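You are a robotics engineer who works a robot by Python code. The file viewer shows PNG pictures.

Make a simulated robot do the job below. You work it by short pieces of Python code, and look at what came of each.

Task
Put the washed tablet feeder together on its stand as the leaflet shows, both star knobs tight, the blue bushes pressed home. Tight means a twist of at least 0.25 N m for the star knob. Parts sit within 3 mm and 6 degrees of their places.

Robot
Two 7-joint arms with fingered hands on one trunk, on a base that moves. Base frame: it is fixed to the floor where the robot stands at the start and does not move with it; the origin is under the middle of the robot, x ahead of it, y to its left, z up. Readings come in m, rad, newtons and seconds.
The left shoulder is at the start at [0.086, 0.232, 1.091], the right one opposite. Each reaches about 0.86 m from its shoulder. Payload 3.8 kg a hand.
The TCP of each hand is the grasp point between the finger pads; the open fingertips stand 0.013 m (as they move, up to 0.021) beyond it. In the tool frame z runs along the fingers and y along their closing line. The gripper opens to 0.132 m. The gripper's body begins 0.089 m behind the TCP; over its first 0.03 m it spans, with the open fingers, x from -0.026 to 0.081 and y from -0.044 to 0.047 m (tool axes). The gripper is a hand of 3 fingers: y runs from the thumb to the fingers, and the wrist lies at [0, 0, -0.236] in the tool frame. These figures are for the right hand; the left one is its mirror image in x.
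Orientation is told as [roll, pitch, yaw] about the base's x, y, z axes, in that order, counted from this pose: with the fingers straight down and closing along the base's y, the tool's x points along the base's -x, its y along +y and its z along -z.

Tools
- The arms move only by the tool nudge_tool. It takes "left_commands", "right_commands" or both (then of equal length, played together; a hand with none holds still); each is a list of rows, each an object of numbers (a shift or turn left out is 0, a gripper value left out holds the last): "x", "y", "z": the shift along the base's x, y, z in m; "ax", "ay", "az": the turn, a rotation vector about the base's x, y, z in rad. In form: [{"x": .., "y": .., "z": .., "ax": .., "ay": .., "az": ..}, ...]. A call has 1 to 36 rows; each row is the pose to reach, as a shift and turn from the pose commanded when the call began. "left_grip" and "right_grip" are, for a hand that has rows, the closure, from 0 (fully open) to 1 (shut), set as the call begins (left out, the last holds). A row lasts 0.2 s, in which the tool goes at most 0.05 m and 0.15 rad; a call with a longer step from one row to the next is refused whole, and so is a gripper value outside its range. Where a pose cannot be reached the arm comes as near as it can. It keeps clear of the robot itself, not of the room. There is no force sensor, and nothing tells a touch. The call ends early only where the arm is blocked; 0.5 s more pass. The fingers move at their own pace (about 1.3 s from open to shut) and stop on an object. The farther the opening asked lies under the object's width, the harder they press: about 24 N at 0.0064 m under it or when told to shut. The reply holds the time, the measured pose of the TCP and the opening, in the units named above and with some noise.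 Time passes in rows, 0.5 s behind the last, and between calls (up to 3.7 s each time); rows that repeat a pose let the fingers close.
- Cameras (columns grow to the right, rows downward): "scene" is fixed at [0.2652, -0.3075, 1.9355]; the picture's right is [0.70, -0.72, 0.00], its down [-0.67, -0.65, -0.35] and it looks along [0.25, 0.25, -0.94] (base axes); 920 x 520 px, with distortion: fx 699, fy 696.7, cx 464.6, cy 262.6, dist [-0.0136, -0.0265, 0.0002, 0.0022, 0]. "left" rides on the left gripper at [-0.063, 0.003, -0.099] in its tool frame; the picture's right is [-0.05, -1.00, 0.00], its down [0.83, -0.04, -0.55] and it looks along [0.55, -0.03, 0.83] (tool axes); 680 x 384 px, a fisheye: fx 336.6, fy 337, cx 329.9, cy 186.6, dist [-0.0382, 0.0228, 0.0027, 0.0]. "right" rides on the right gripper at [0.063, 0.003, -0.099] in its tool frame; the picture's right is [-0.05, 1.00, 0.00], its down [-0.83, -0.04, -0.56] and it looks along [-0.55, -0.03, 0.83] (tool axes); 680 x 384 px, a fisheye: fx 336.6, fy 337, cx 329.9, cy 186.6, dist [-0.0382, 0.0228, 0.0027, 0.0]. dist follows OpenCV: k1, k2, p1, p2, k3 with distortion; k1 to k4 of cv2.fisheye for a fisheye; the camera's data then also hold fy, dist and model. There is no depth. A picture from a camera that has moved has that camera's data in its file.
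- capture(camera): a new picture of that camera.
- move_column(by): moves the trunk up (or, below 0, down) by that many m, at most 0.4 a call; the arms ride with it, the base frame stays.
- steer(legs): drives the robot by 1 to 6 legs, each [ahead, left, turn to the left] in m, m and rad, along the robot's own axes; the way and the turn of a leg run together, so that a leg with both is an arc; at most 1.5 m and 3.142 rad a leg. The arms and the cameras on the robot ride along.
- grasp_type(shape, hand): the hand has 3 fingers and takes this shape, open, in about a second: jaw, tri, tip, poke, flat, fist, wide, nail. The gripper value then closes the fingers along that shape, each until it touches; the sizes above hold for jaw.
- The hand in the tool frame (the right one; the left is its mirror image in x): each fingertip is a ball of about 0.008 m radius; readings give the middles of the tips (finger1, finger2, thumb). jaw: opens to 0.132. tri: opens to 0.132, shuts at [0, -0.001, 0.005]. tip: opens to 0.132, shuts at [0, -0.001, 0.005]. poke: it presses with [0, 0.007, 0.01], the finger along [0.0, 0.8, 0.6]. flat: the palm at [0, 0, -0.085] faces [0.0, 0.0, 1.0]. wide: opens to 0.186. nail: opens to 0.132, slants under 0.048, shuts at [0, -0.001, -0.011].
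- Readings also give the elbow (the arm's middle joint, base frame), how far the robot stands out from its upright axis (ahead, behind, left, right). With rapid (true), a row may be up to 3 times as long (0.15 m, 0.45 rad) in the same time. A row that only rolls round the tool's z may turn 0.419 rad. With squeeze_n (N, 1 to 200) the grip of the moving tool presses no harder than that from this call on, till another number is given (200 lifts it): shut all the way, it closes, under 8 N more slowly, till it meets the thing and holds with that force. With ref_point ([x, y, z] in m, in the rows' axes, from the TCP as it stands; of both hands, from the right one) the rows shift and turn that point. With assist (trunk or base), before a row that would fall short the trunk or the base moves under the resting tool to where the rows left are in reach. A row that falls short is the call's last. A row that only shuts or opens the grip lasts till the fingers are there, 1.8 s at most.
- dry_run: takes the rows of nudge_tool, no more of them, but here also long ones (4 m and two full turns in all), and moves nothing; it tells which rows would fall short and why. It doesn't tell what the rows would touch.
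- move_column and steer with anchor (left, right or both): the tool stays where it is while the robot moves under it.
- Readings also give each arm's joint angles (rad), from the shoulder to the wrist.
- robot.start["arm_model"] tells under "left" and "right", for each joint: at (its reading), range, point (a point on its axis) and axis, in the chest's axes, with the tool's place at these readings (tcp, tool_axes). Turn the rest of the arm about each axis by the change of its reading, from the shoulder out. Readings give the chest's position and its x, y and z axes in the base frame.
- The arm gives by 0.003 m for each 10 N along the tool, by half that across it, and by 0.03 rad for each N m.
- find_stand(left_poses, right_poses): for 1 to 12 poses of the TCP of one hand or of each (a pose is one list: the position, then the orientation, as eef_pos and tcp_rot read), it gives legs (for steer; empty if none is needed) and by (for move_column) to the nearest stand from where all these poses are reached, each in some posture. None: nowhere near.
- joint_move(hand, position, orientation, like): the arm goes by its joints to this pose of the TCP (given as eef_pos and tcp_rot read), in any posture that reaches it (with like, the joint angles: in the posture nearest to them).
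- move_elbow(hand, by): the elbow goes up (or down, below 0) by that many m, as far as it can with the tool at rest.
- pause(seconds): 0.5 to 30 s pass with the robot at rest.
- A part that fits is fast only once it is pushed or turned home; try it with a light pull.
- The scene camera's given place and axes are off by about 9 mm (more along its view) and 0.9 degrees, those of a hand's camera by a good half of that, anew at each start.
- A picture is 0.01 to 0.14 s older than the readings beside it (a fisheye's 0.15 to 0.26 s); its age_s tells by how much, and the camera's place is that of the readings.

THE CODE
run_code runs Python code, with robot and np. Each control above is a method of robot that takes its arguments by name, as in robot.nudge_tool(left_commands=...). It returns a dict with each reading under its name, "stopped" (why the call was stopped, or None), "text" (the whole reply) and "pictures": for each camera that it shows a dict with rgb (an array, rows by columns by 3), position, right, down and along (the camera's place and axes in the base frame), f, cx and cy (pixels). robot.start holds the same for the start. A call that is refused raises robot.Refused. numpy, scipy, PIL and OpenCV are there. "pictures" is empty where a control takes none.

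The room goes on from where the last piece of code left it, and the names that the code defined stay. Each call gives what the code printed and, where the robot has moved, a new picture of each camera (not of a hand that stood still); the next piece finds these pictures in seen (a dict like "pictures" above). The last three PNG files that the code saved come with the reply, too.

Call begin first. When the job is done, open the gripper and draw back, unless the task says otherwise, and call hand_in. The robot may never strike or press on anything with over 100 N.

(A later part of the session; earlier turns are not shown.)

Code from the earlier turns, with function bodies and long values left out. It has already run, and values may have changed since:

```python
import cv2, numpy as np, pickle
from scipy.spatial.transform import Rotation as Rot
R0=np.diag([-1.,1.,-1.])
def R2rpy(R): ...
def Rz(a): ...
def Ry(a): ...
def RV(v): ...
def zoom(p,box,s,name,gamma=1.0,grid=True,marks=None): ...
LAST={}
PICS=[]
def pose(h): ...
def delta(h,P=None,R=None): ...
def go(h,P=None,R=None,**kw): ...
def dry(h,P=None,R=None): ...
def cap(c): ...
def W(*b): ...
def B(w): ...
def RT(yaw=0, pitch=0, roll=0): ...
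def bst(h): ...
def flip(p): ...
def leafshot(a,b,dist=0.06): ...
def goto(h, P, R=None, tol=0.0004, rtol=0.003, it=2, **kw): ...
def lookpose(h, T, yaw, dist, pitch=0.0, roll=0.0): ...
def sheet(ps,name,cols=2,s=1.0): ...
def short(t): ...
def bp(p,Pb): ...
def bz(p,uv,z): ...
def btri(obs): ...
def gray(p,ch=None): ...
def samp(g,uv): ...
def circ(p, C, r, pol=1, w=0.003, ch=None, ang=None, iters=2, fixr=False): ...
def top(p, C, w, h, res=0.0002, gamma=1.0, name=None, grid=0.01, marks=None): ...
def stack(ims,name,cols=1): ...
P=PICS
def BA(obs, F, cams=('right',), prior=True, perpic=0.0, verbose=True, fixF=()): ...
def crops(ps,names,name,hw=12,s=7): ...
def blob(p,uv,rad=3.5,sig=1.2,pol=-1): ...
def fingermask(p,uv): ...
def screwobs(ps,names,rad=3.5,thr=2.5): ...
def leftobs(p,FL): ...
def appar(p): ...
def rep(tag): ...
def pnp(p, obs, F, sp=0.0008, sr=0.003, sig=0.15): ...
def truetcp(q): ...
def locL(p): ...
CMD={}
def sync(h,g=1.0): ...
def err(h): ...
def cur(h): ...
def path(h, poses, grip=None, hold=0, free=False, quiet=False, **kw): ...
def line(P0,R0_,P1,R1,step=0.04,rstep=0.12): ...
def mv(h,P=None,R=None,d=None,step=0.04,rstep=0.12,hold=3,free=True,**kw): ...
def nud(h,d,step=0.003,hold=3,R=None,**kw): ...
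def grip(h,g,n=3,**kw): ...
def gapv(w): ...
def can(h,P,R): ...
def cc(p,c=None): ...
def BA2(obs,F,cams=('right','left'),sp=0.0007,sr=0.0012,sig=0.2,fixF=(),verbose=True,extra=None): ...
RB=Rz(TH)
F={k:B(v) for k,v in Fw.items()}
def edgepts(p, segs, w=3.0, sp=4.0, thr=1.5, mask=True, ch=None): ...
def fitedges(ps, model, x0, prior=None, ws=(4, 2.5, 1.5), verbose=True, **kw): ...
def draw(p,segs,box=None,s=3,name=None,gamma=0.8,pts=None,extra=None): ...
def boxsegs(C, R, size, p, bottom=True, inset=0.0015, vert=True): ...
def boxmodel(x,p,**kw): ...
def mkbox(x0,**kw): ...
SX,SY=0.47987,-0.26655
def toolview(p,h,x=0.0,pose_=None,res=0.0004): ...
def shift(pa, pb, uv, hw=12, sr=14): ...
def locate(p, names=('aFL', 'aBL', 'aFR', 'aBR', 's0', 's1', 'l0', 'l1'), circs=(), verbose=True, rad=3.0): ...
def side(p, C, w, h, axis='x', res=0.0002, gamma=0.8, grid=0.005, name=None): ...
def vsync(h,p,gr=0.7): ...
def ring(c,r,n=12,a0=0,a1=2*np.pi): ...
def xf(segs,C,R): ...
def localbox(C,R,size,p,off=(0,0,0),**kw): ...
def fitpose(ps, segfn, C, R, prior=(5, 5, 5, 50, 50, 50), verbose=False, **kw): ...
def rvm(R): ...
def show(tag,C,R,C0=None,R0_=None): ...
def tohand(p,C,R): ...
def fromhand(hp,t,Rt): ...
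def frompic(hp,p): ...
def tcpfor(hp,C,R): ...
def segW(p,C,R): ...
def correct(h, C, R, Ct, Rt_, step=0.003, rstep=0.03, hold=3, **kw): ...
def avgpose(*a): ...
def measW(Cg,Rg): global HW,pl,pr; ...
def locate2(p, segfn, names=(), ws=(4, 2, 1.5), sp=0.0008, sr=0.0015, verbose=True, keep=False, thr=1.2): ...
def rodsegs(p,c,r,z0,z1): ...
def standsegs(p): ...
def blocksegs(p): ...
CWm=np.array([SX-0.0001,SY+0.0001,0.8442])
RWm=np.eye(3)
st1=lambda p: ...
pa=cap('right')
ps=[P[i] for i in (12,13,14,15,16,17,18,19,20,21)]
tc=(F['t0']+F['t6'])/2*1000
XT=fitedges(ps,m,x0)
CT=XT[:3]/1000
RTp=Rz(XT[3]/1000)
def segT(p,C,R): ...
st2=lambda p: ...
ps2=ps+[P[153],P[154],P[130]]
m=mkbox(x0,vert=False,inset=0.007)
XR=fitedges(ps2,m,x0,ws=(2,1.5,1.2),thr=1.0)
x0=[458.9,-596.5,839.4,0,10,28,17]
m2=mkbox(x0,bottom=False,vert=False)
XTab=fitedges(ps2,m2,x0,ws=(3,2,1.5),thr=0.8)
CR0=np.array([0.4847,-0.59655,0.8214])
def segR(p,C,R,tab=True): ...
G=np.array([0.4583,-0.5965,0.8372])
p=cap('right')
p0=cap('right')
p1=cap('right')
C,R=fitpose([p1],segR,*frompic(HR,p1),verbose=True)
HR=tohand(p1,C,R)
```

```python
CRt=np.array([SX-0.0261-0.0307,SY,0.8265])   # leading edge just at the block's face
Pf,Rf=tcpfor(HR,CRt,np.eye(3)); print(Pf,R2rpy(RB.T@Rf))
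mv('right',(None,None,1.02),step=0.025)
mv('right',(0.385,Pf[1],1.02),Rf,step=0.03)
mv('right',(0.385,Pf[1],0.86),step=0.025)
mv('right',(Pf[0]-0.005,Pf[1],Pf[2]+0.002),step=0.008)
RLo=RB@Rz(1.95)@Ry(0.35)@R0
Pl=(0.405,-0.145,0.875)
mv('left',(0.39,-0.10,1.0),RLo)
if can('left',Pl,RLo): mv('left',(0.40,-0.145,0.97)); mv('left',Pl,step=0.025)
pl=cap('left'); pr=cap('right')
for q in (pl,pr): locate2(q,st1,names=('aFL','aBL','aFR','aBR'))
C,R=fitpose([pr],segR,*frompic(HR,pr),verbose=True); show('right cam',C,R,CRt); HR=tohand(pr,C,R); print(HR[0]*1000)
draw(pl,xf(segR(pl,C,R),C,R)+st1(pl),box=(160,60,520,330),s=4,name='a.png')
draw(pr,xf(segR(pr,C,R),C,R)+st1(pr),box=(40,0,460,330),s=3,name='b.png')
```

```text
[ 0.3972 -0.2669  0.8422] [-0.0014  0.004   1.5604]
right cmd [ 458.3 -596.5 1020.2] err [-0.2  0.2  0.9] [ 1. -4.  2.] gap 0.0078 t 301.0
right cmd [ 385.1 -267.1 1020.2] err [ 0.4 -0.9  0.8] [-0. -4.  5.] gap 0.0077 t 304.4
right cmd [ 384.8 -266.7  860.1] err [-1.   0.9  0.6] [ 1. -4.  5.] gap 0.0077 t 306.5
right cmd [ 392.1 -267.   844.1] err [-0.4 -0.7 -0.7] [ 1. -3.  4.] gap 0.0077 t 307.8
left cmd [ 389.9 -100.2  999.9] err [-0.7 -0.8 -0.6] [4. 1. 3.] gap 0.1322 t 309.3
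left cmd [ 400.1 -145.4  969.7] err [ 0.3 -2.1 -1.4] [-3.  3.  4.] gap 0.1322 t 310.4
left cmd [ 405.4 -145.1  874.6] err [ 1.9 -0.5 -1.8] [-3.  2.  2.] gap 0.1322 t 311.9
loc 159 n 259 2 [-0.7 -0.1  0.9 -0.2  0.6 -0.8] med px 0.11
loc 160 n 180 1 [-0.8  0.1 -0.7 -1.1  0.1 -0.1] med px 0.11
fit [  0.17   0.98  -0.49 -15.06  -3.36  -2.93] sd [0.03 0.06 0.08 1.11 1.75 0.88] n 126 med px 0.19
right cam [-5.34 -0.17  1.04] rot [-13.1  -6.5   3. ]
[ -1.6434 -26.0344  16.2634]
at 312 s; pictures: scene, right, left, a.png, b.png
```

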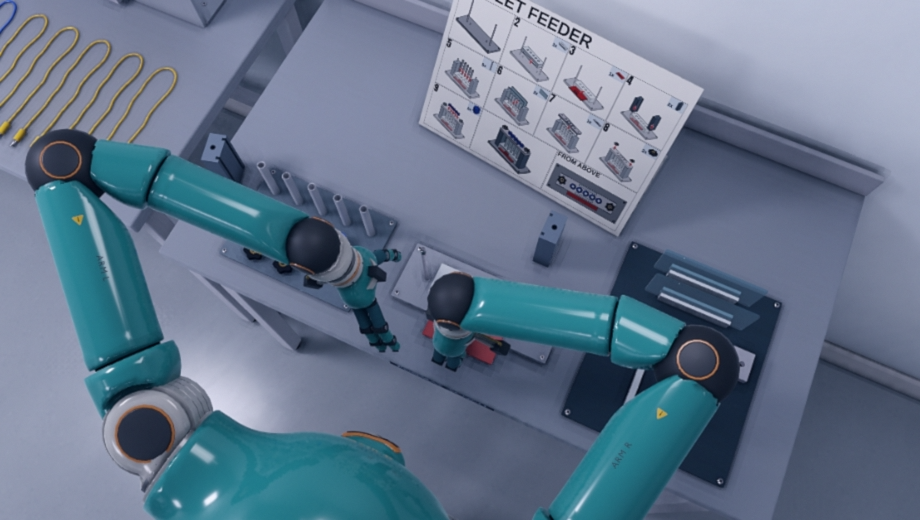

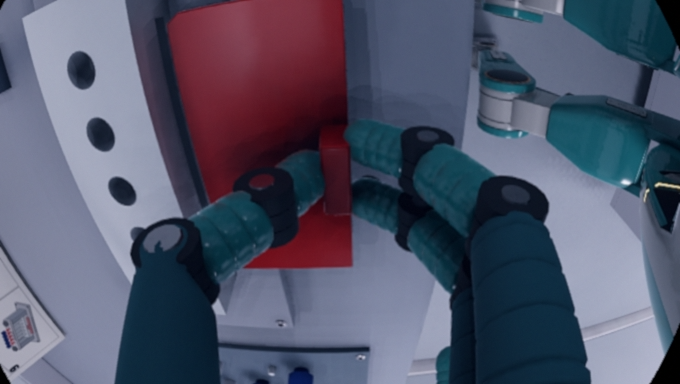

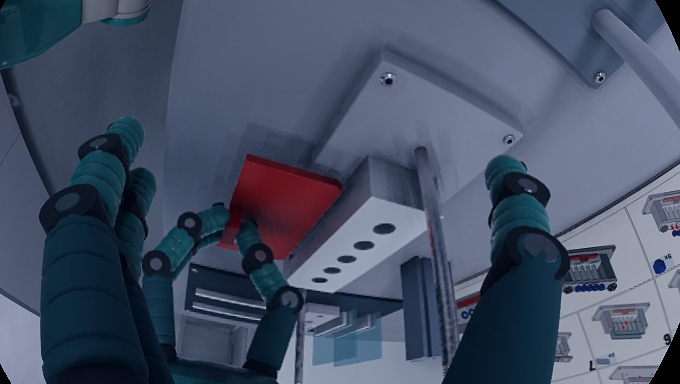

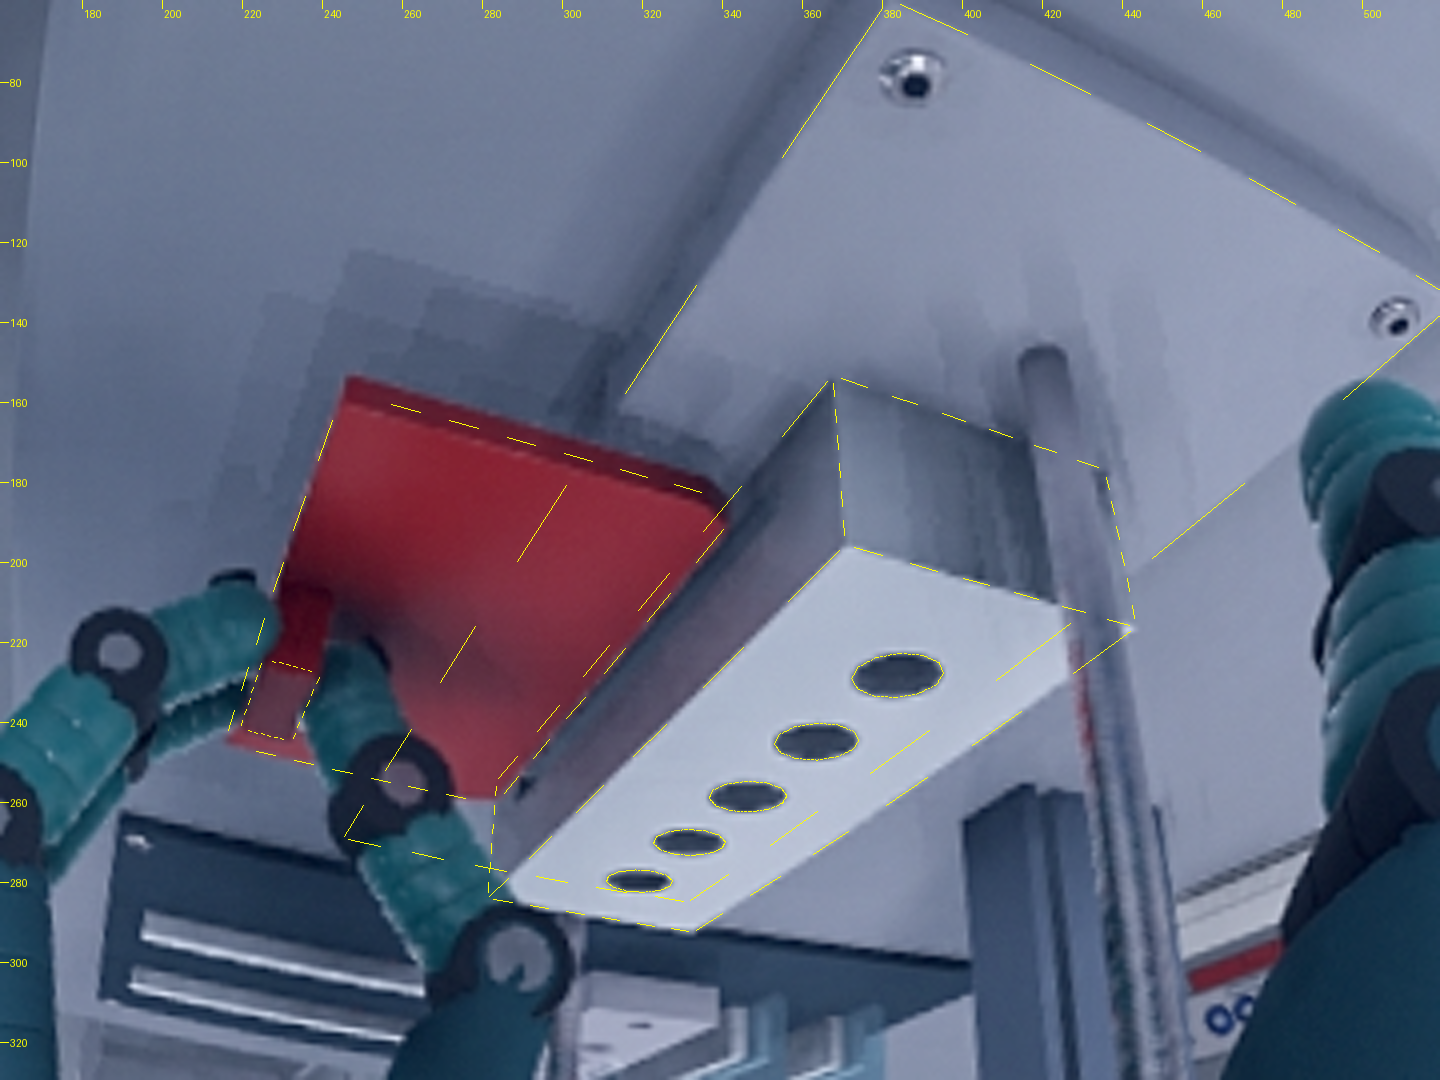

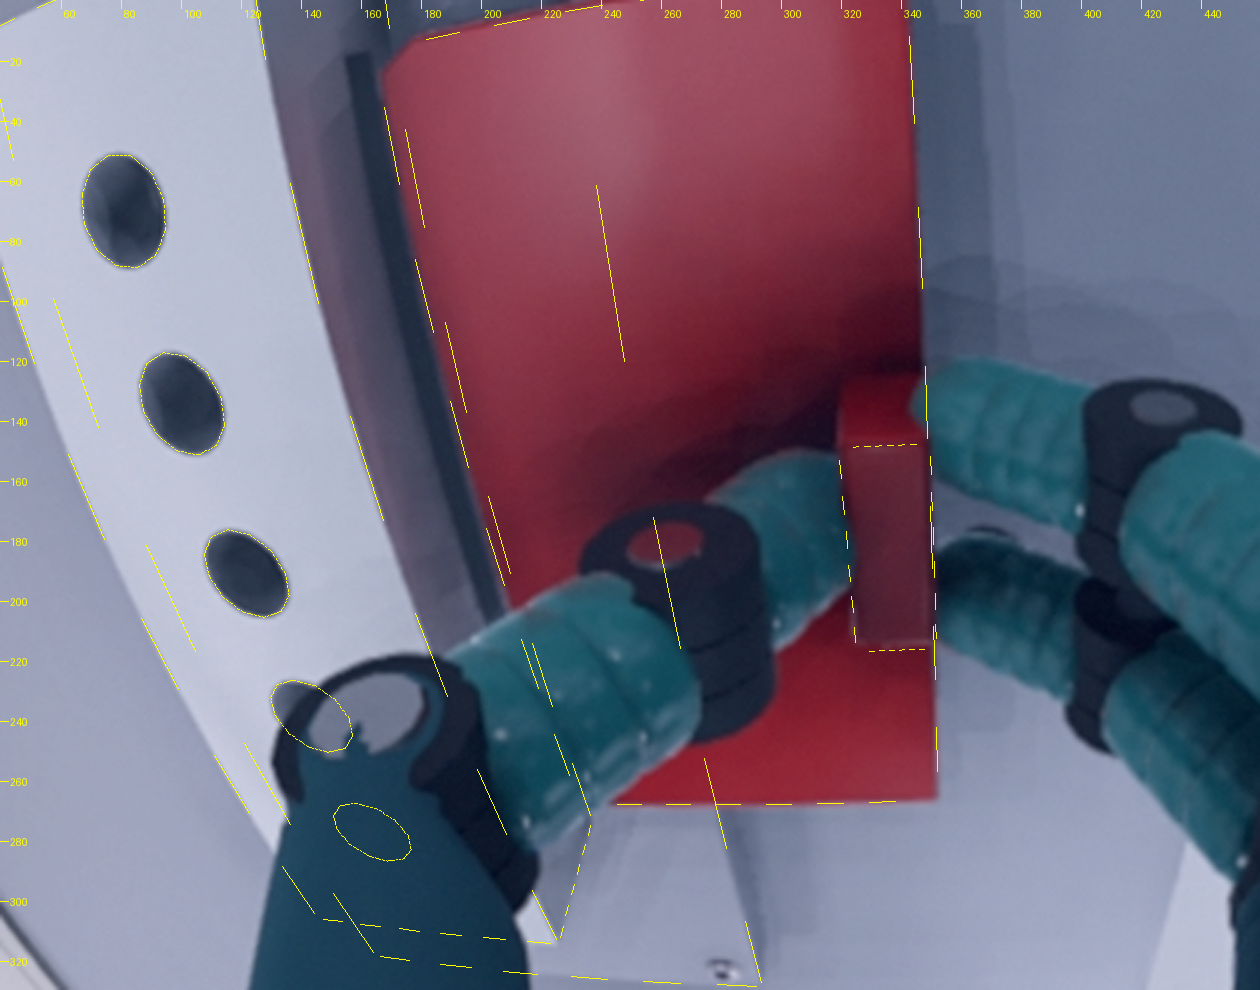

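```python
lib18=r'''
def hidden(X,cam,boxes,pad=0.0):
    # X: n x 3 points; boxes: (C top centre,R,size). True where the ray to the camera passes through a box
    hid=np.zeros(len(X),bool)
    for C,R,sz in boxes:
        a=(X-C)@R; c=R.T@(cam-C); d=c-a; L=np.linalg.norm(d,axis=1,keepdims=True); d=d/L
        lo=np.array([-sz[0]/2,-sz[1]/2,-sz[2]])-pad; hi=np.array([sz[0]/2,sz[1]/2,0])+pad
        with np.errstate(divide='ignore',invalid='ignore'):
            t0=(lo-a)/d; t1=(hi-a)/d
        tn=np.maximum(np.minimum(t0,t1).max(1),0.0); tf=np.minimum(np.maximum(t0,t1).min(1),L[:,0])
        hid|=(tf-tn>1e-4)
    return hid
def cull(segs,p,boxes,pad=0.001,piece=0.008):
    cam=B(cc(p)['position']); out=[]
    for s in segs:
        A,Bq=np.array(s[0]),np.array(s[1]); n=max(1,int(np.linalg.norm(Bq-A)/piece))
        X=A+(Bq-A)*np.linspace(0,1,n+1)[:,None]; h=hidden(X,cam,boxes,pad); ok=~(h[:-1]|h[1:]); i=0
        while i<n:
            if ok[i]:
                j=i
                while j<n and ok[j]: j+=1
                out.append((X[i],X[j])+tuple(s[2:])); i=j
            else: i+=1
    return out
def unxf(segs,C,R): return [(R.T@(s[0]-C),R.T@(s[1]-C)) for s in segs]
'''
open('lib18.py','w').write(lib18); exec(lib18)
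BXW=(CWm,RWm,(0.0522,0.160,0.030))
TS=0.0057
def segR2(p,C,R):
    s=localbox(C,R,(0.0614,0.1228,TS),p,bottom=(p['cam']=='left'),vert=False,inset=0.007)
    s=unxf(cull(xf(s,C,R),p,[BXW,(C+R@np.array([-0.0258,0,0.018]),R,(0.01,0.028,0.016))],pad=0.0005),C,R)
    s+=[q for q in localbox(C,R,(0.0096,0.0277,0.018),p,off=(-0.0258,0,0.018),bottom=False,vert=(p['cam']=='left'))]
    return s
def measR(C,R,new=True):
    global pl,pr,HR
    if new: pl=cap('left'); pr=cap('right')
    occ=[(C,R,(0.0614,0.1228,TS))]
    stf=lambda p: cull(standsegs(p),p,occ+[BXW],0.001)+cull(blocksegs(p),p,occ,0.0015)
    for q in (pl,pr): locate2(q,stf,names=('aFL','aBL'),verbose=False)
    C,R=fitpose([pl,pr],segR2,C,R,verbose=True); show('slide',C,R,CRt); HR=tohand(pr,C,R)
    print('   leading corners z (top):',[round((C+R@np.array([0.0307,s*0.058,0]))[2]*1000,2) for s in(1,-1)],'y',round(((C+R@np.array([0.0307,0,0]))[1]-SY)*1000,2),' in hand',HR[0]*1000)
    return C,R
C,R=measR(C,R,new=False); C,R=measR(C,R,new=False)
draw(pl,xf(segR2(pl,C,R),C,R),box=(200,135,380,275),s=8,name='a.png',pts=fitedges.E[0])
draw(pr,xf(segR2(pr,C,R),C,R),box=(140,0,400,290),s=4,name='b.png',pts=fitedges.E[1])
```

```text
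fit [ 0.07 -1.16  0.32 12.8  -3.26 -1.48] sd [0.02 0.05 0.05 0.81 1.34 0.58] n 220 med px 0.2
slide [-5.27 -1.33  1.36] rot [-0.3 -9.7  1.5]
   leading corners z (top): [np.float64(828.14), np.float64(828.17)] y -1.28  in hand [ -0.4894 -26.1149  15.9547]
fit [-0.   -0.    0.    0.   -0.01  0.01] sd [0.02 0.05 0.05 0.81 1.33 0.58] n 220 med px 0.2
slide [-5.27 -1.33  1.36] rot [-0.3 -9.7  1.5]
   leading corners z (top): [np.float64(828.14), np.float64(828.17)] y -1.28  in hand [ -0.4892 -26.1147  15.9547]
at 312 s; pictures: a.png, b.png
```

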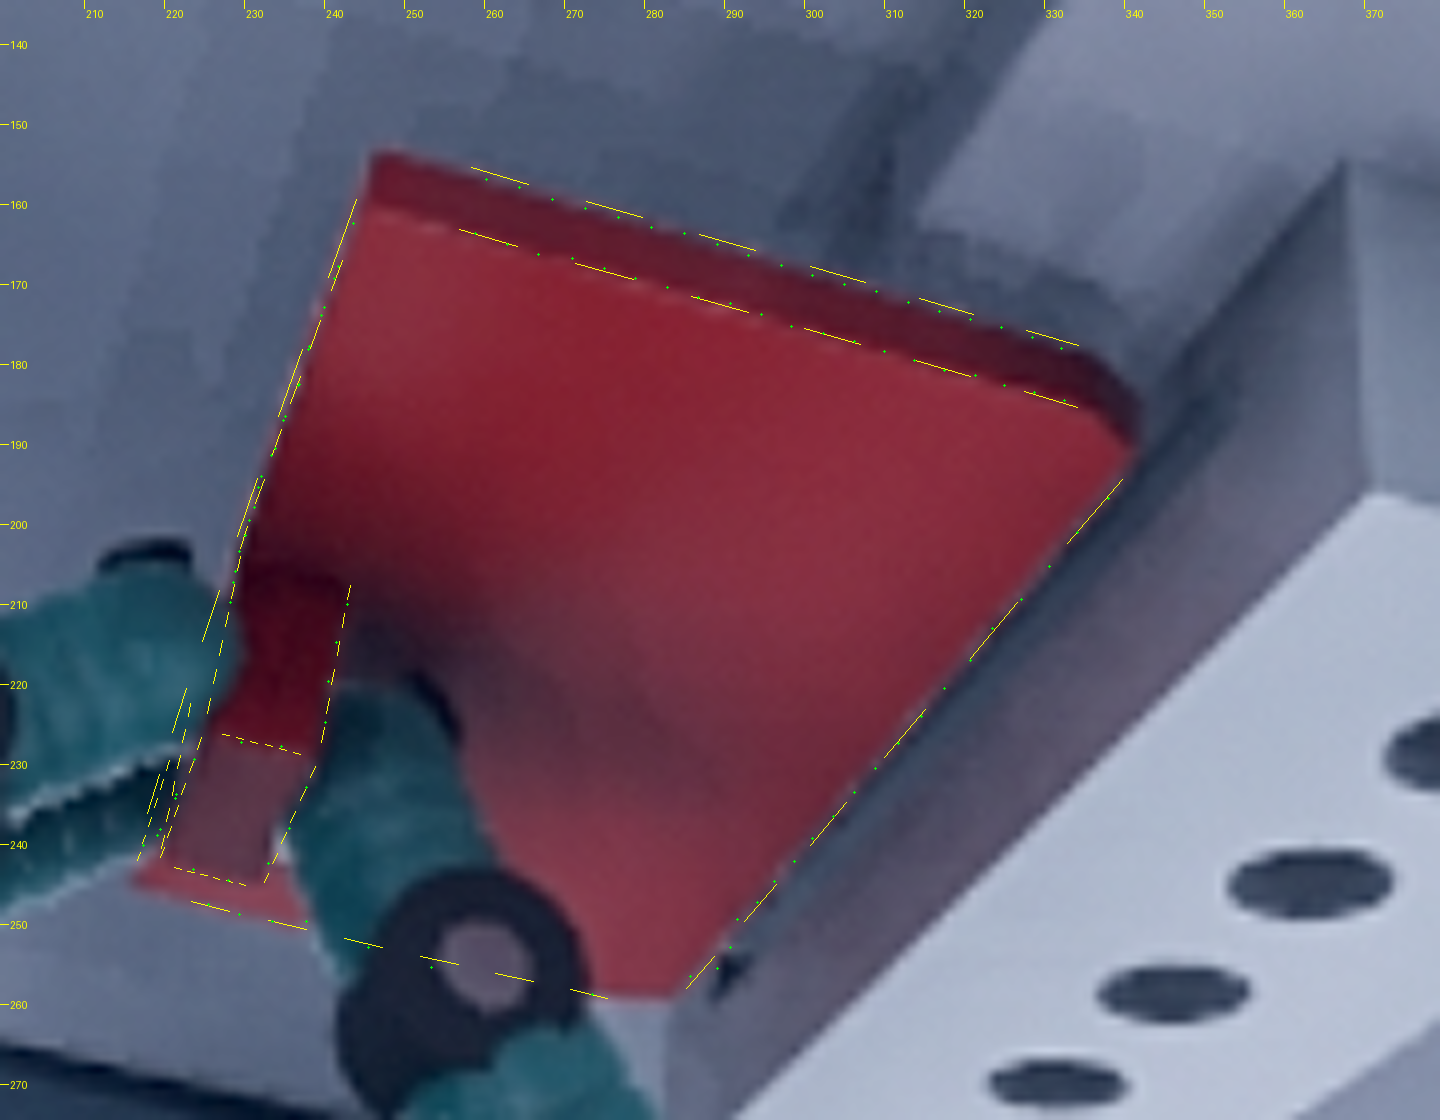

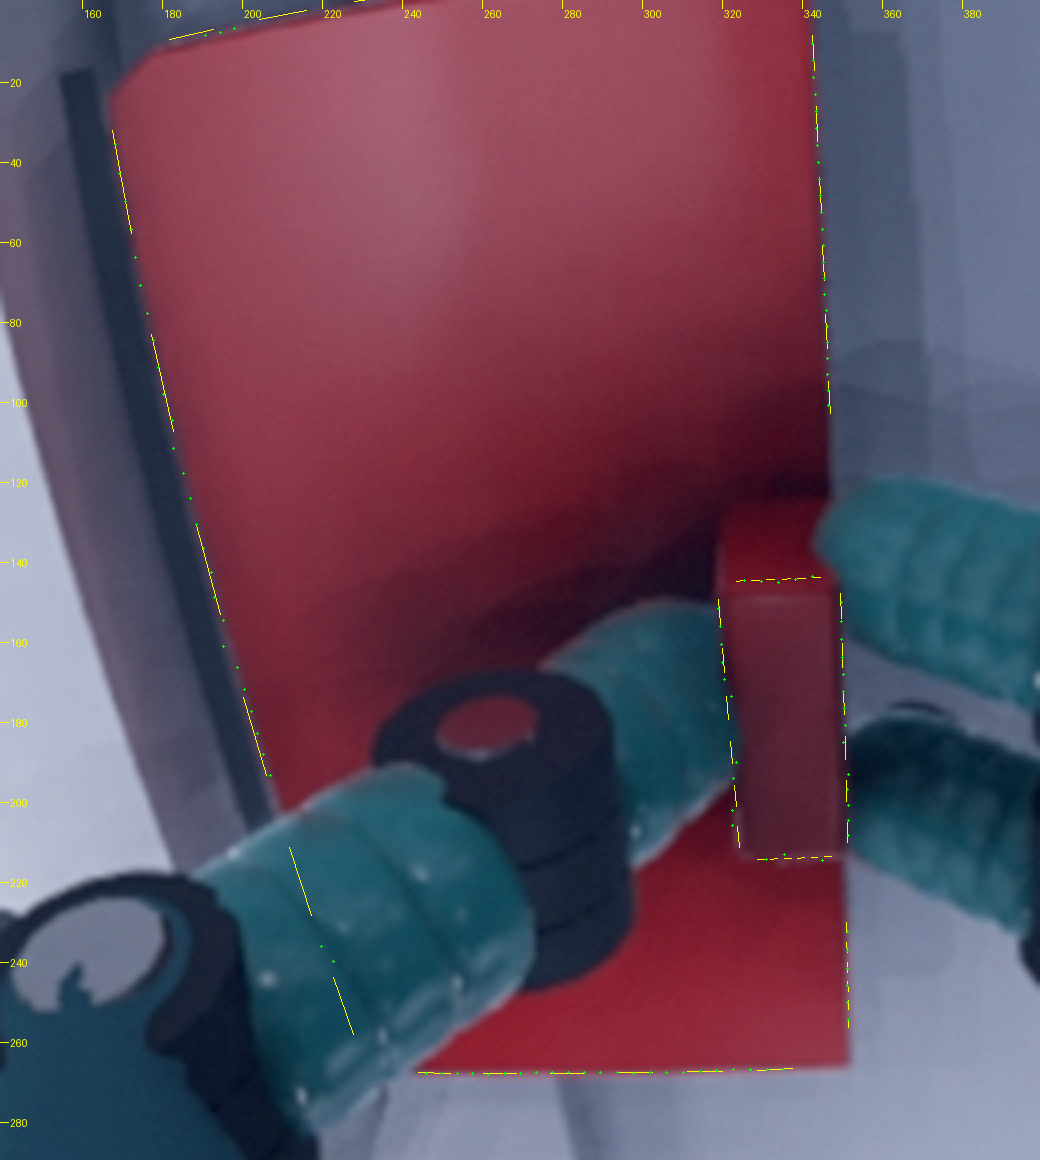

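```python
TS=0.0053; CRt[2]=0.8263
correct('right',C,R,CRt+[-0.002,0,0],np.eye(3),step=0.002)
C,R=measR(CRt+[-0.002,0,0],np.eye(3))
correct('right',C,R,CRt+[-0.001,0,0],np.eye(3),step=0.002)
C,R=measR(CRt+[-0.001,0,0],np.eye(3))
```

```text
right cmd [ 395.5 -265.7  842.8] err [ 2.3 -0.5 -1. ] [-4. -3.  3.] gap 0.0078 t 313.1
fit [ 0.54 -0.73 -0.59 -4.8   0.89  2.19] sd [0.02 0.05 0.05 0.92 1.4  0.68] n 218 med px 0.22
slide [-1.46 -0.73 -0.59] rot [-4.8  0.9  2.2]
   leading corners z (top): [np.float64(825.41), np.float64(825.96)] y -0.66  in hand [ -0.4698 -26.0785  15.883 ]
right cmd [ 396.  -265.   843.4] err [ 0.5 -0.2 -1.6] [-1.  3. -4.] gap 0.0079 t 314.0
fit [ -0.     0.37  -0.12  14.22  11.25 -12.83] sd [0.03 0.04 0.05 0.88 1.45 0.73] n 216 med px 0.22
slide [-1.    0.37 -0.12] rot [ 14.2  11.3 -12.8]
   leading corners z (top): [np.float64(826.65), np.float64(825.01)] y -0.02  in hand [ -0.293  -26.1289  16.0234]
at 314 s; pictures: scene, right
```

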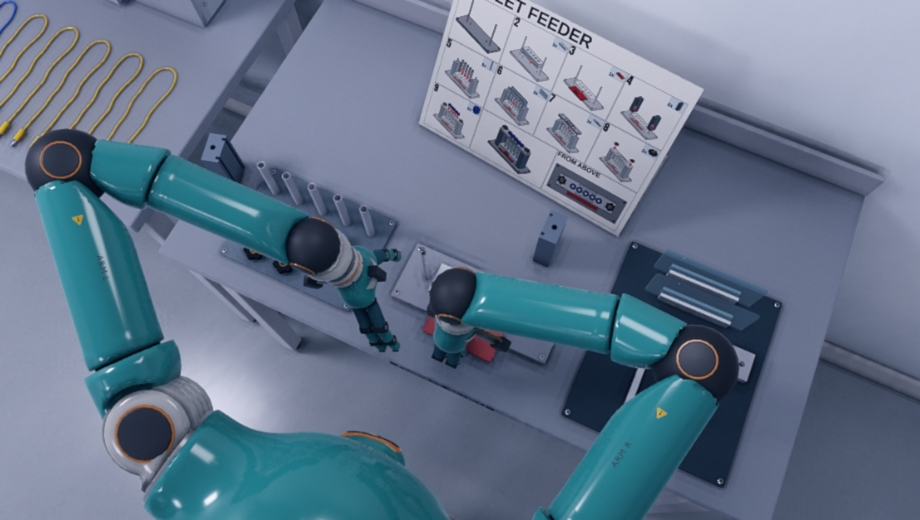

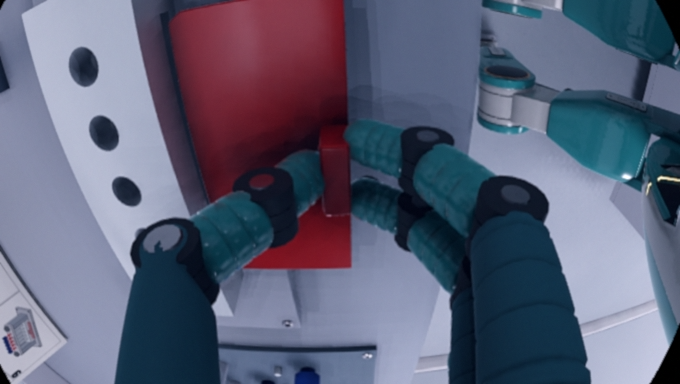

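```python
for q in [PICS[-5],PICS[-3],PICS[-1]]:
    t,Rt=truetcp(cc(q)); print(q['id'],(t*1000).round(2),rvm(RB.T@Rt@(RB.T@Rf).T),'read',rvm(RB.T@q['R']@(RB.T@Rf).T),'dc',(q['dc']*1000).round(1),q['q'])
    print('   tab',shift(PICS[-5],q,(335,210),hw=10,sr=5),'corner',shift(PICS[-5],q,(348,264),hw=8,sr=5),'far',shift(PICS[-5],q,(176,20),hw=6,sr=5))
for q in [PICS[-6],PICS[-4],PICS[-2]]: print(q['id'],(q['dc']*1000).round(1))
print('cmd',rvm(RB.T@CMD['right'][1]@(RB.T@Rf).T))
draw(pl,xf(segR2(pl,C,R),C,R),box=(200,135,380,275),s=8,name='a.png',pts=fitedges.E[0])
draw(pr,xf(segR2(pr,C,R),C,R),box=(140,0,400,290),s=4,name='b.png',pts=fitedges.E[1])
```

```text
160 [ 391.61 -268.22  843.7 ] [ 2.  -3.1  6. ] read [ 1.  -3.6  3.8] dc [-0.8  0.1 -0.7 -1.1  0.2 -0.1] [2.147, 0.819, -1.541, 2.124, 1.665, -1.33, -1.377]
   tab [0.08 0.01 1.  ] corner [-0.  0.  1.] far [-0.03  0.04  1.  ]
162 [ 395.59 -267.54  841.7 ] [-1.5  5.2  5.7] read [-3.   4.4  3.7] dc [-0.1  0.8 -0.9 -1.4  0.5 -0.4] [2.142, 0.815, -1.541, 2.103, 1.672, -1.333, -1.396]
   tab [0.43 0.14 0.91] corner [0.02 0.02 1.  ] far [-0.16 -0.15  0.98]
164 [ 396.05 -266.16  842.39] [ 6.7  8.5 -3.4] read [ 4.1  9.3 -5.3] dc [ 0.7 -0.  -0.7 -0.3  2.  -1.3] [2.14, 0.817, -1.538, 2.1, 1.676, -1.328, -1.393]
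   tab [3.87 0.95 0.67] corner [-1.15  1.06  1.  ] far [ 1.46 -0.58  0.98]
159 [-0.8 -0.   0.8  0.1  1.  -0.8]
161 [-0.6 -0.   0.6  0.1  1.1 -0.9]
163 [-0.6 -0.   0.7  0.2  0.9 -0.9]
cmd [ 5.4  6.7 -1. ]
at 314 s; pictures: a.png, b.png
```

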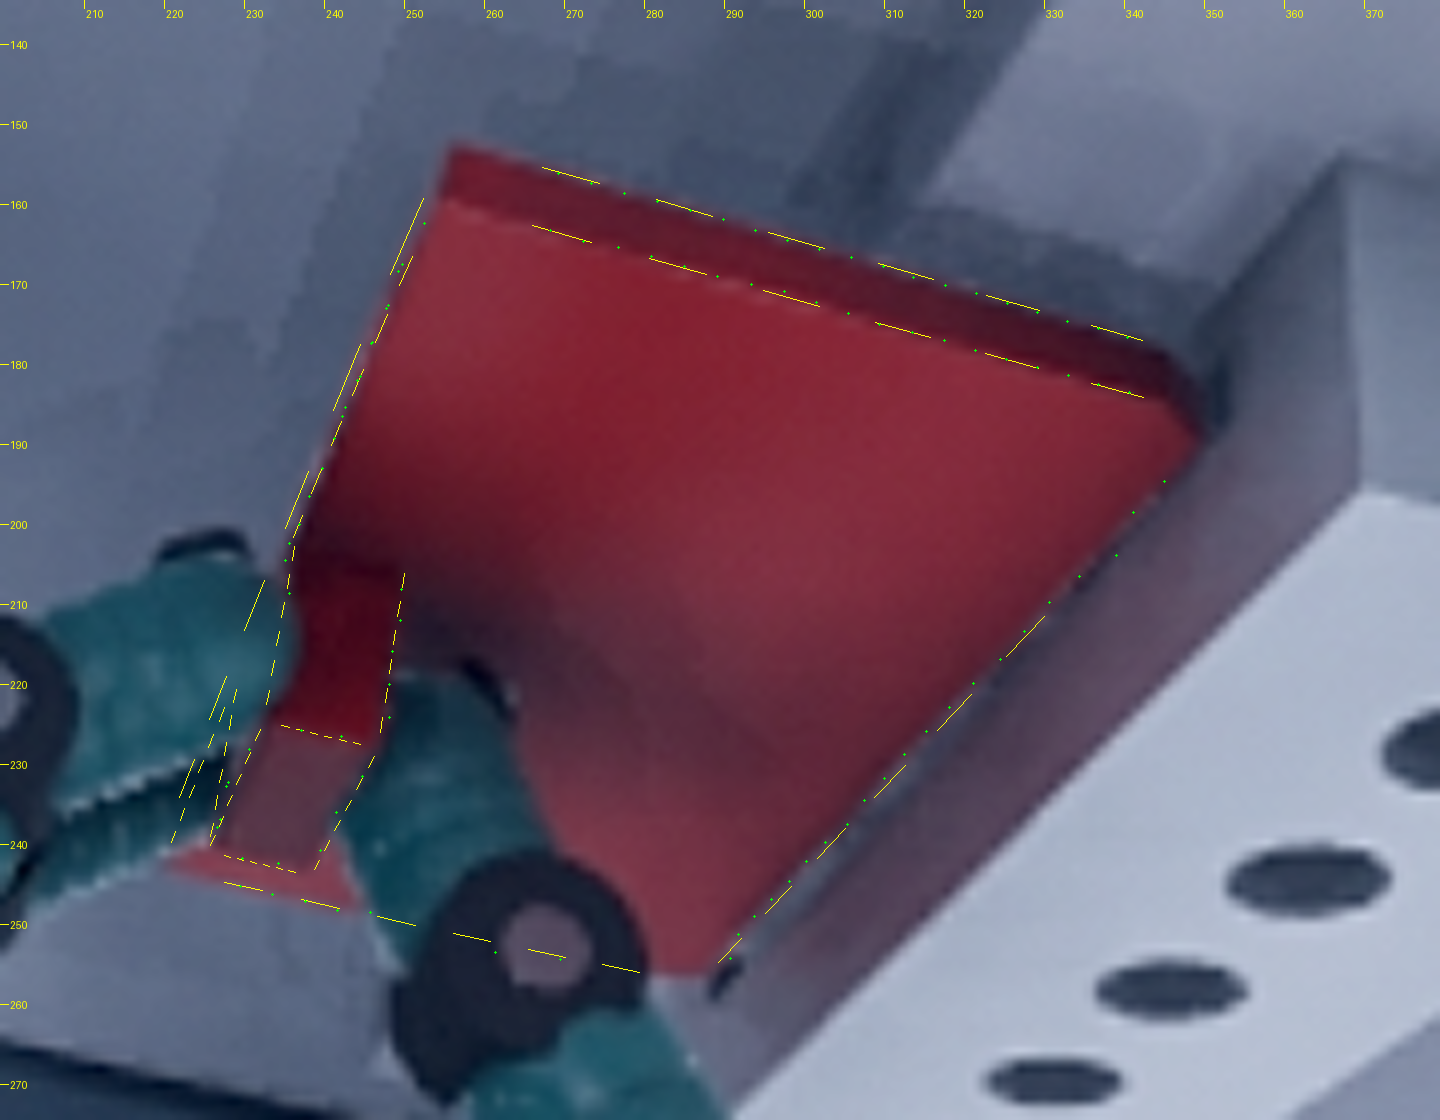

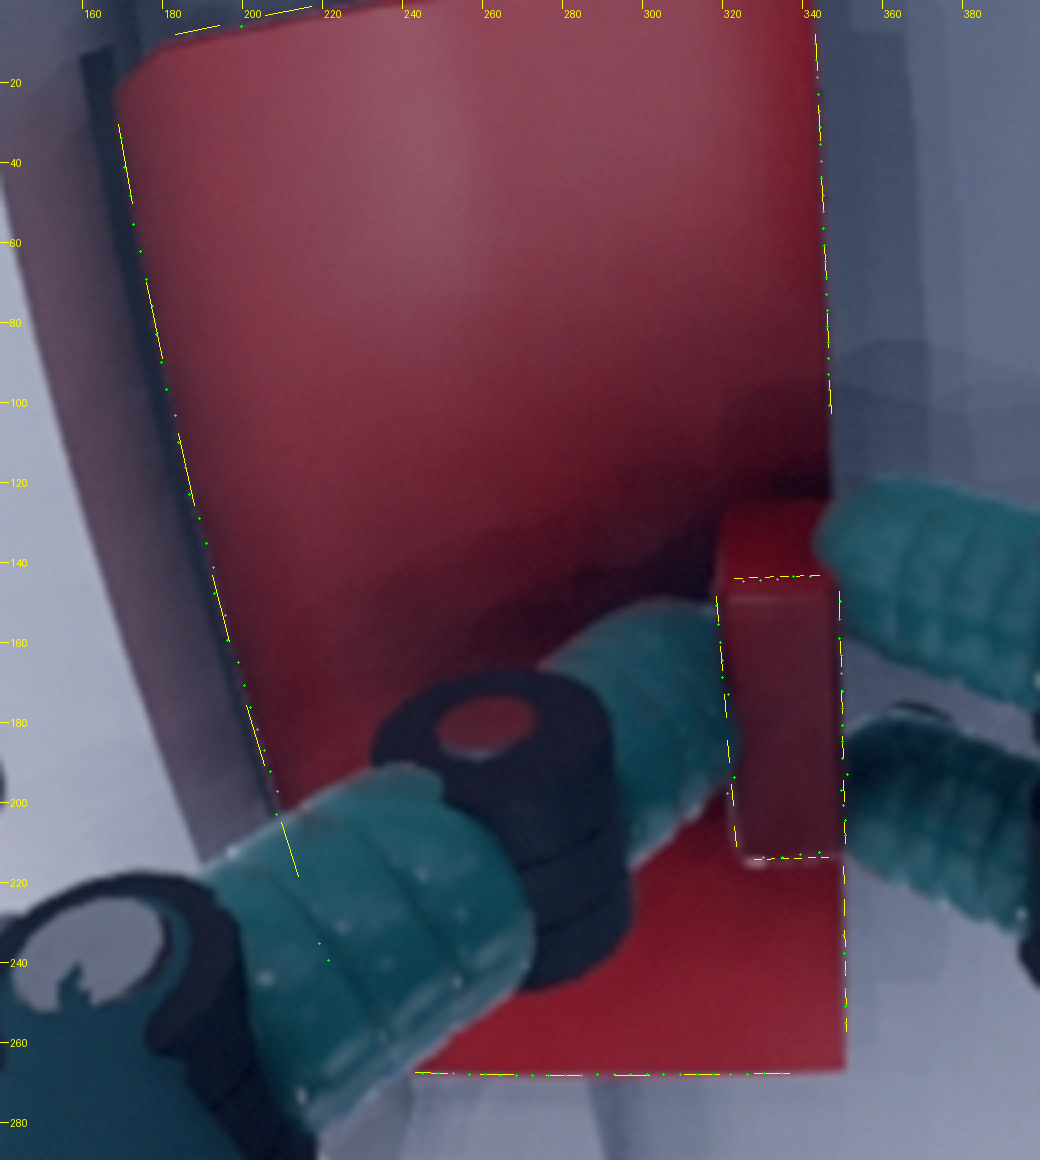

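```python
def part(R,f): return RV(Rot.from_matrix(R).as_rotvec()*(1-f))
correct('right',C,R,CRt+[-0.003,0,0],part(R,0.8),step=0.001)
C,R=measR(CRt+[-0.003,0,0],np.eye(3))
```

```text
right cmd [ 393.8 -265.4  843.2] err [ 0.9  0.6 -0.7] [-0. -5. -2.] gap 0.0079 t 315.3
fit [ 0.62  0.01  0.68  2.71 -6.   -6.05] sd [0.02 0.04 0.05 0.81 1.29 0.57] n 221 med px 0.19
slide [-2.38  0.01  0.68] rot [ 2.7 -6.  -6.1]
   leading corners z (top): [np.float64(827.32), np.float64(827.01)] y -0.18  in hand [ -0.3425 -26.1837  16.1222]
at 315 s; pictures: scene
```

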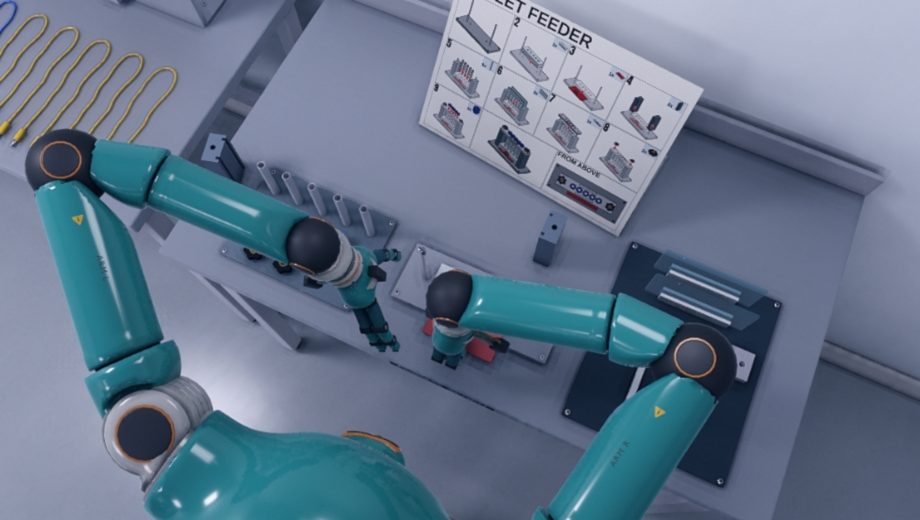

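```python
nud('right',(0.6,0.1,-0.7)); C,R=measR(C+np.array([0.6,0.1,-0.7])/1000,R)
zl=np.mean([(C+R@np.array([0.0307,s*0.058,0]))[2] for s in(1,-1)])
dz=float(np.clip((0.8263-zl)*1000*0.7,-0.6,0.6))
nud('right',(4,0,dz),step=0.001); C,R=measR(C+np.array([4,0,dz])/1000,R)
draw(pl,xf(segR2(pl,C,R),C,R),box=(200,135,380,275),s=6,name='a.png')
```

```text
right cmd [ 394.4 -265.3  842.5] err [ 0.7  0.6 -0.9] [-0. -5. -2.] gap 0.0079 t 316.2
fit [ 0.35  0.32 -0.51 -0.82  0.22  0.85] sd [0.02 0.04 0.05 0.84 1.35 0.59] n 226 med px 0.2
slide [-1.43  0.43 -0.53] rot [ 1.9 -5.8 -5.2]
   leading corners z (top): [np.float64(826.06), np.float64(825.83)] y 0.27  in hand [ -0.3068 -26.1735  16.0474]
right cmd [ 398.4 -265.3  842.8] err [ 1.2  1.2 -1.5] [-0. -5. -2.] gap 0.0079 t 317.9
fit [-0.55  0.31  0.73 -0.38 -0.78  0.41] sd [0.02 0.04 0.08 1.31 1.71 0.61] n 170 med px 0.19
slide [2.01 0.74 0.45] rot [ 1.5 -6.6 -4.8]
   leading corners z (top): [np.float64(827.04), np.float64(826.86)] y 0.6  in hand [ -0.3493 -26.1728  15.9684]
at 318 s; pictures: scene, right, a.png
```

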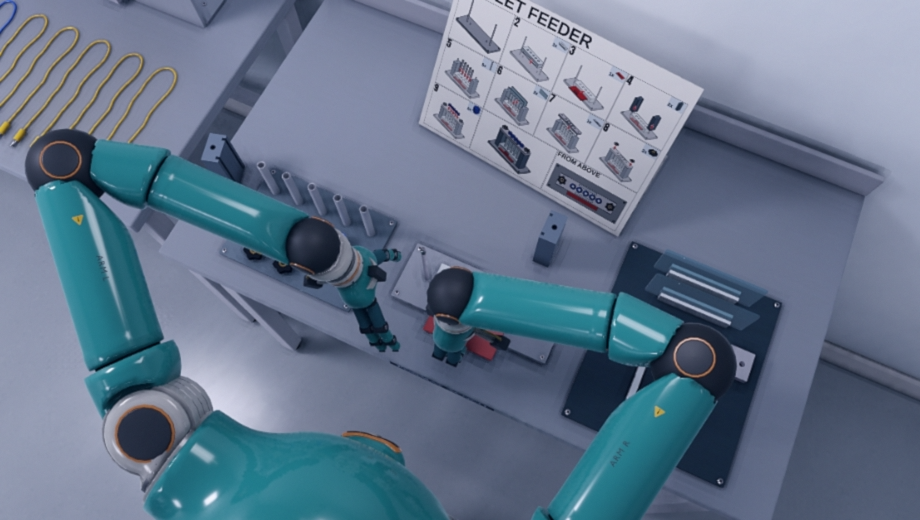

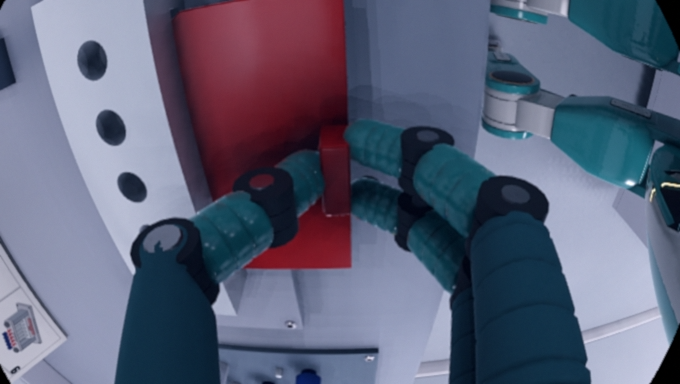

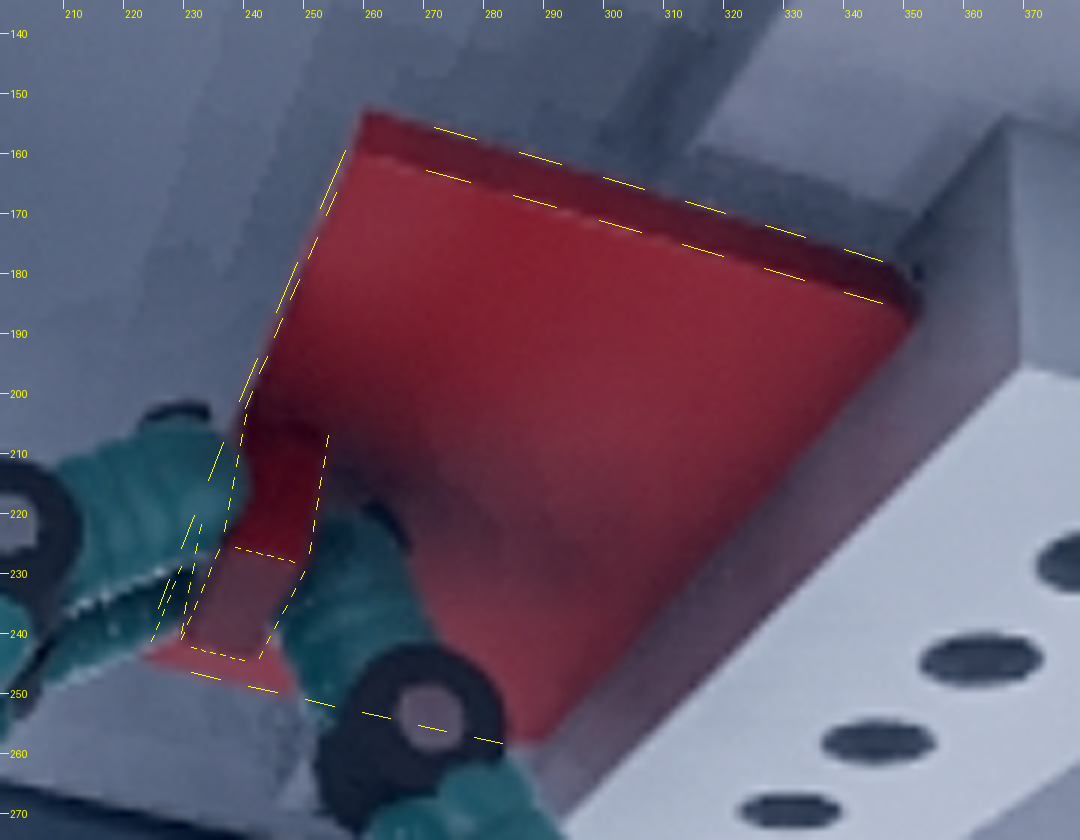

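```python
nud('right',(8,-0.5,-0.3),step=0.0015); C,R=measR(C+np.array([8,-0.5,-0.3])/1000,R)
if C[0]-CRt[0]>0.008:
    d=(12,float(np.clip((SY-C[1])*700,-0.5,0.5)),float(np.clip((0.8261-C[2])*700,-0.5,0.5)))
    nud('right',d,step=0.002); C,R=measR(C+np.array(d)/1000,R)
draw(pl,xf(segR2(pl,C,R),C,R),box=(180,135,400,330),s=5,name='a.png')
```

```text
right cmd [ 406.4 -265.8  842.5] err [ 1.  -0.7 -0.5] [-0. -5. -2.] gap 0.0079 t 319.8
fit [ 0.45 -0.96 -0.47 -1.08 -1.94 -2.49] sd [0.04 0.04 0.07 1.06 2.18 0.92] n 146 med px 0.18
slide [10.47 -0.71 -0.32] rot [ 0.4 -8.5 -7.3]
   leading corners z (top): [np.float64(826.27), np.float64(826.22)] y -0.94  in hand [ -0.319  -26.2617  15.9096]
right cmd [ 418.4 -265.3  842.6] err [ 0.5 -1.  -1.4] [-0. -5. -2.] gap 0.0079 t 321.9
fit [-0.65 -0.09 -0.37  1.11  0.27  0.37] sd [0.03 0.05 0.07 1.06 2.17 0.72] n 141 med px 0.19
slide [21.81 -0.31 -0.6 ] rot [ 1.6 -8.2 -6.9]
   leading corners z (top): [np.float64(826.04), np.float64(825.86)] y -0.52  in hand [ -0.253  -26.2381  15.8113]
at 322 s; pictures: scene, right, a.png
```

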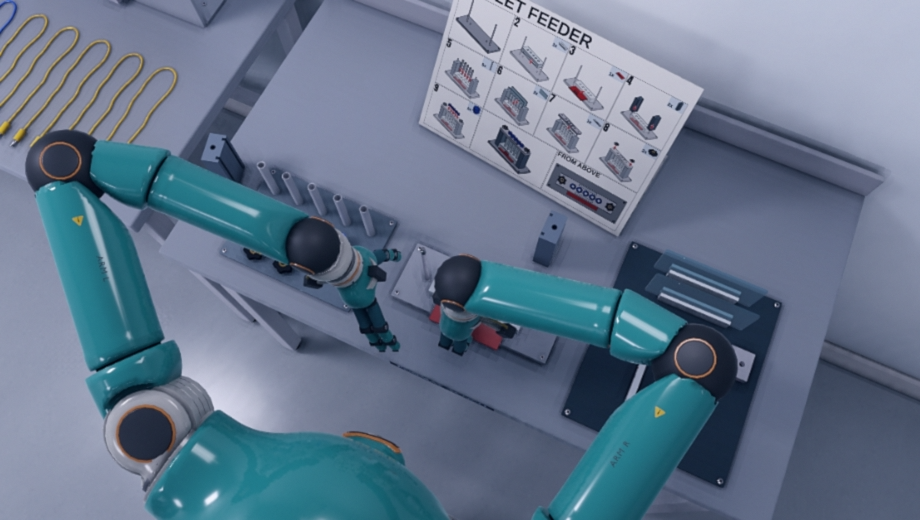

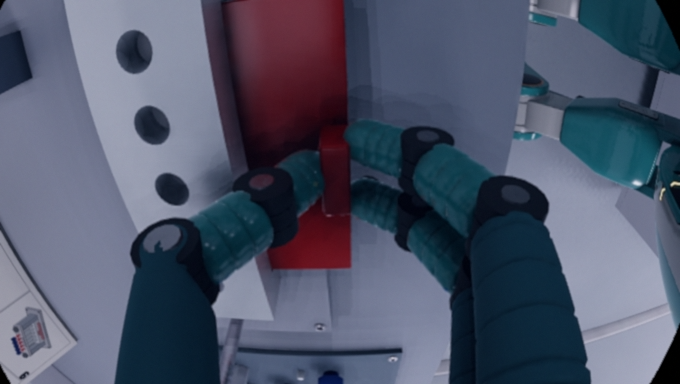

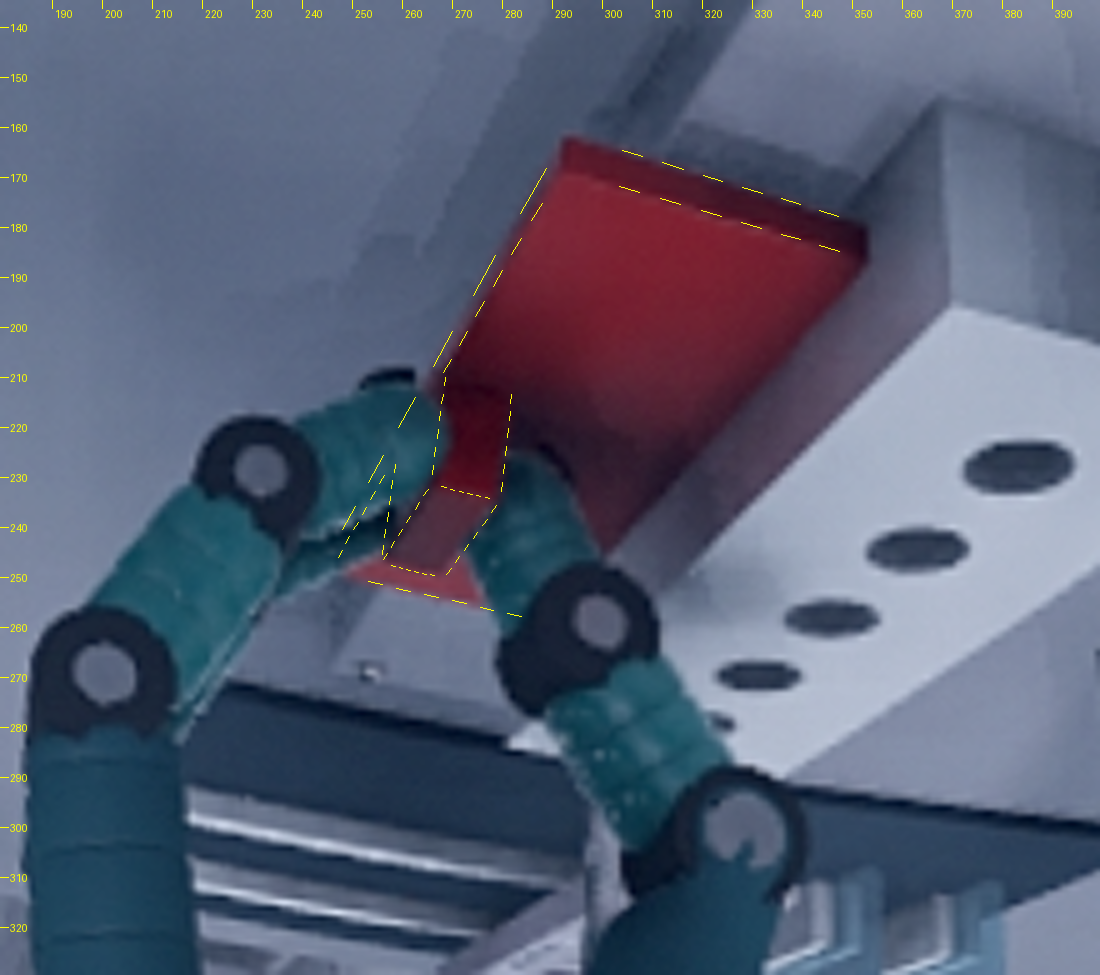

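```python
nud('right',(3,0,0),step=0.0015)
grip('right',gapv(0.016),n=4)
nud('right',(0,0,22),step=0.004)
C,R=measR(C+np.array([3,0,-0.5])/1000,R)
draw(pl,xf(segR2(pl,C,R),C,R),box=(180,135,400,330),s=5,name='a.png')
```

```text
right cmd [ 421.4 -265.3  842.6] err [0.6 0.6 0.1] [-0. -5. -2.] gap 0.0079 t 323.0
right cmd [ 421.4 -265.3  842.6] err [0.5 0.6 0.1] [-0. -5. -2.] gap 0.0156 t 324.6
right cmd [ 421.4 -265.3  864.6] err [ 0.5 -0.2 -0.2] [-0. -5. -2.] gap 0.0156 t 326.5
fit [  0.09   0.75   0.11   2.02 -40.27  -8.46] sd [0.03 0.07 0.09 1.49 3.12 0.8 ] n 138 med px 0.24
slide [24.9   0.45 -0.99] rot [  3.7 -48.5 -15.3]
   leading corners z (top): [np.float64(827.03), np.float64(826.56)] y -0.03  in hand [ -0.7823 -25.6442  39.2908]
at 327 s; pictures: scene, right, a.png
```

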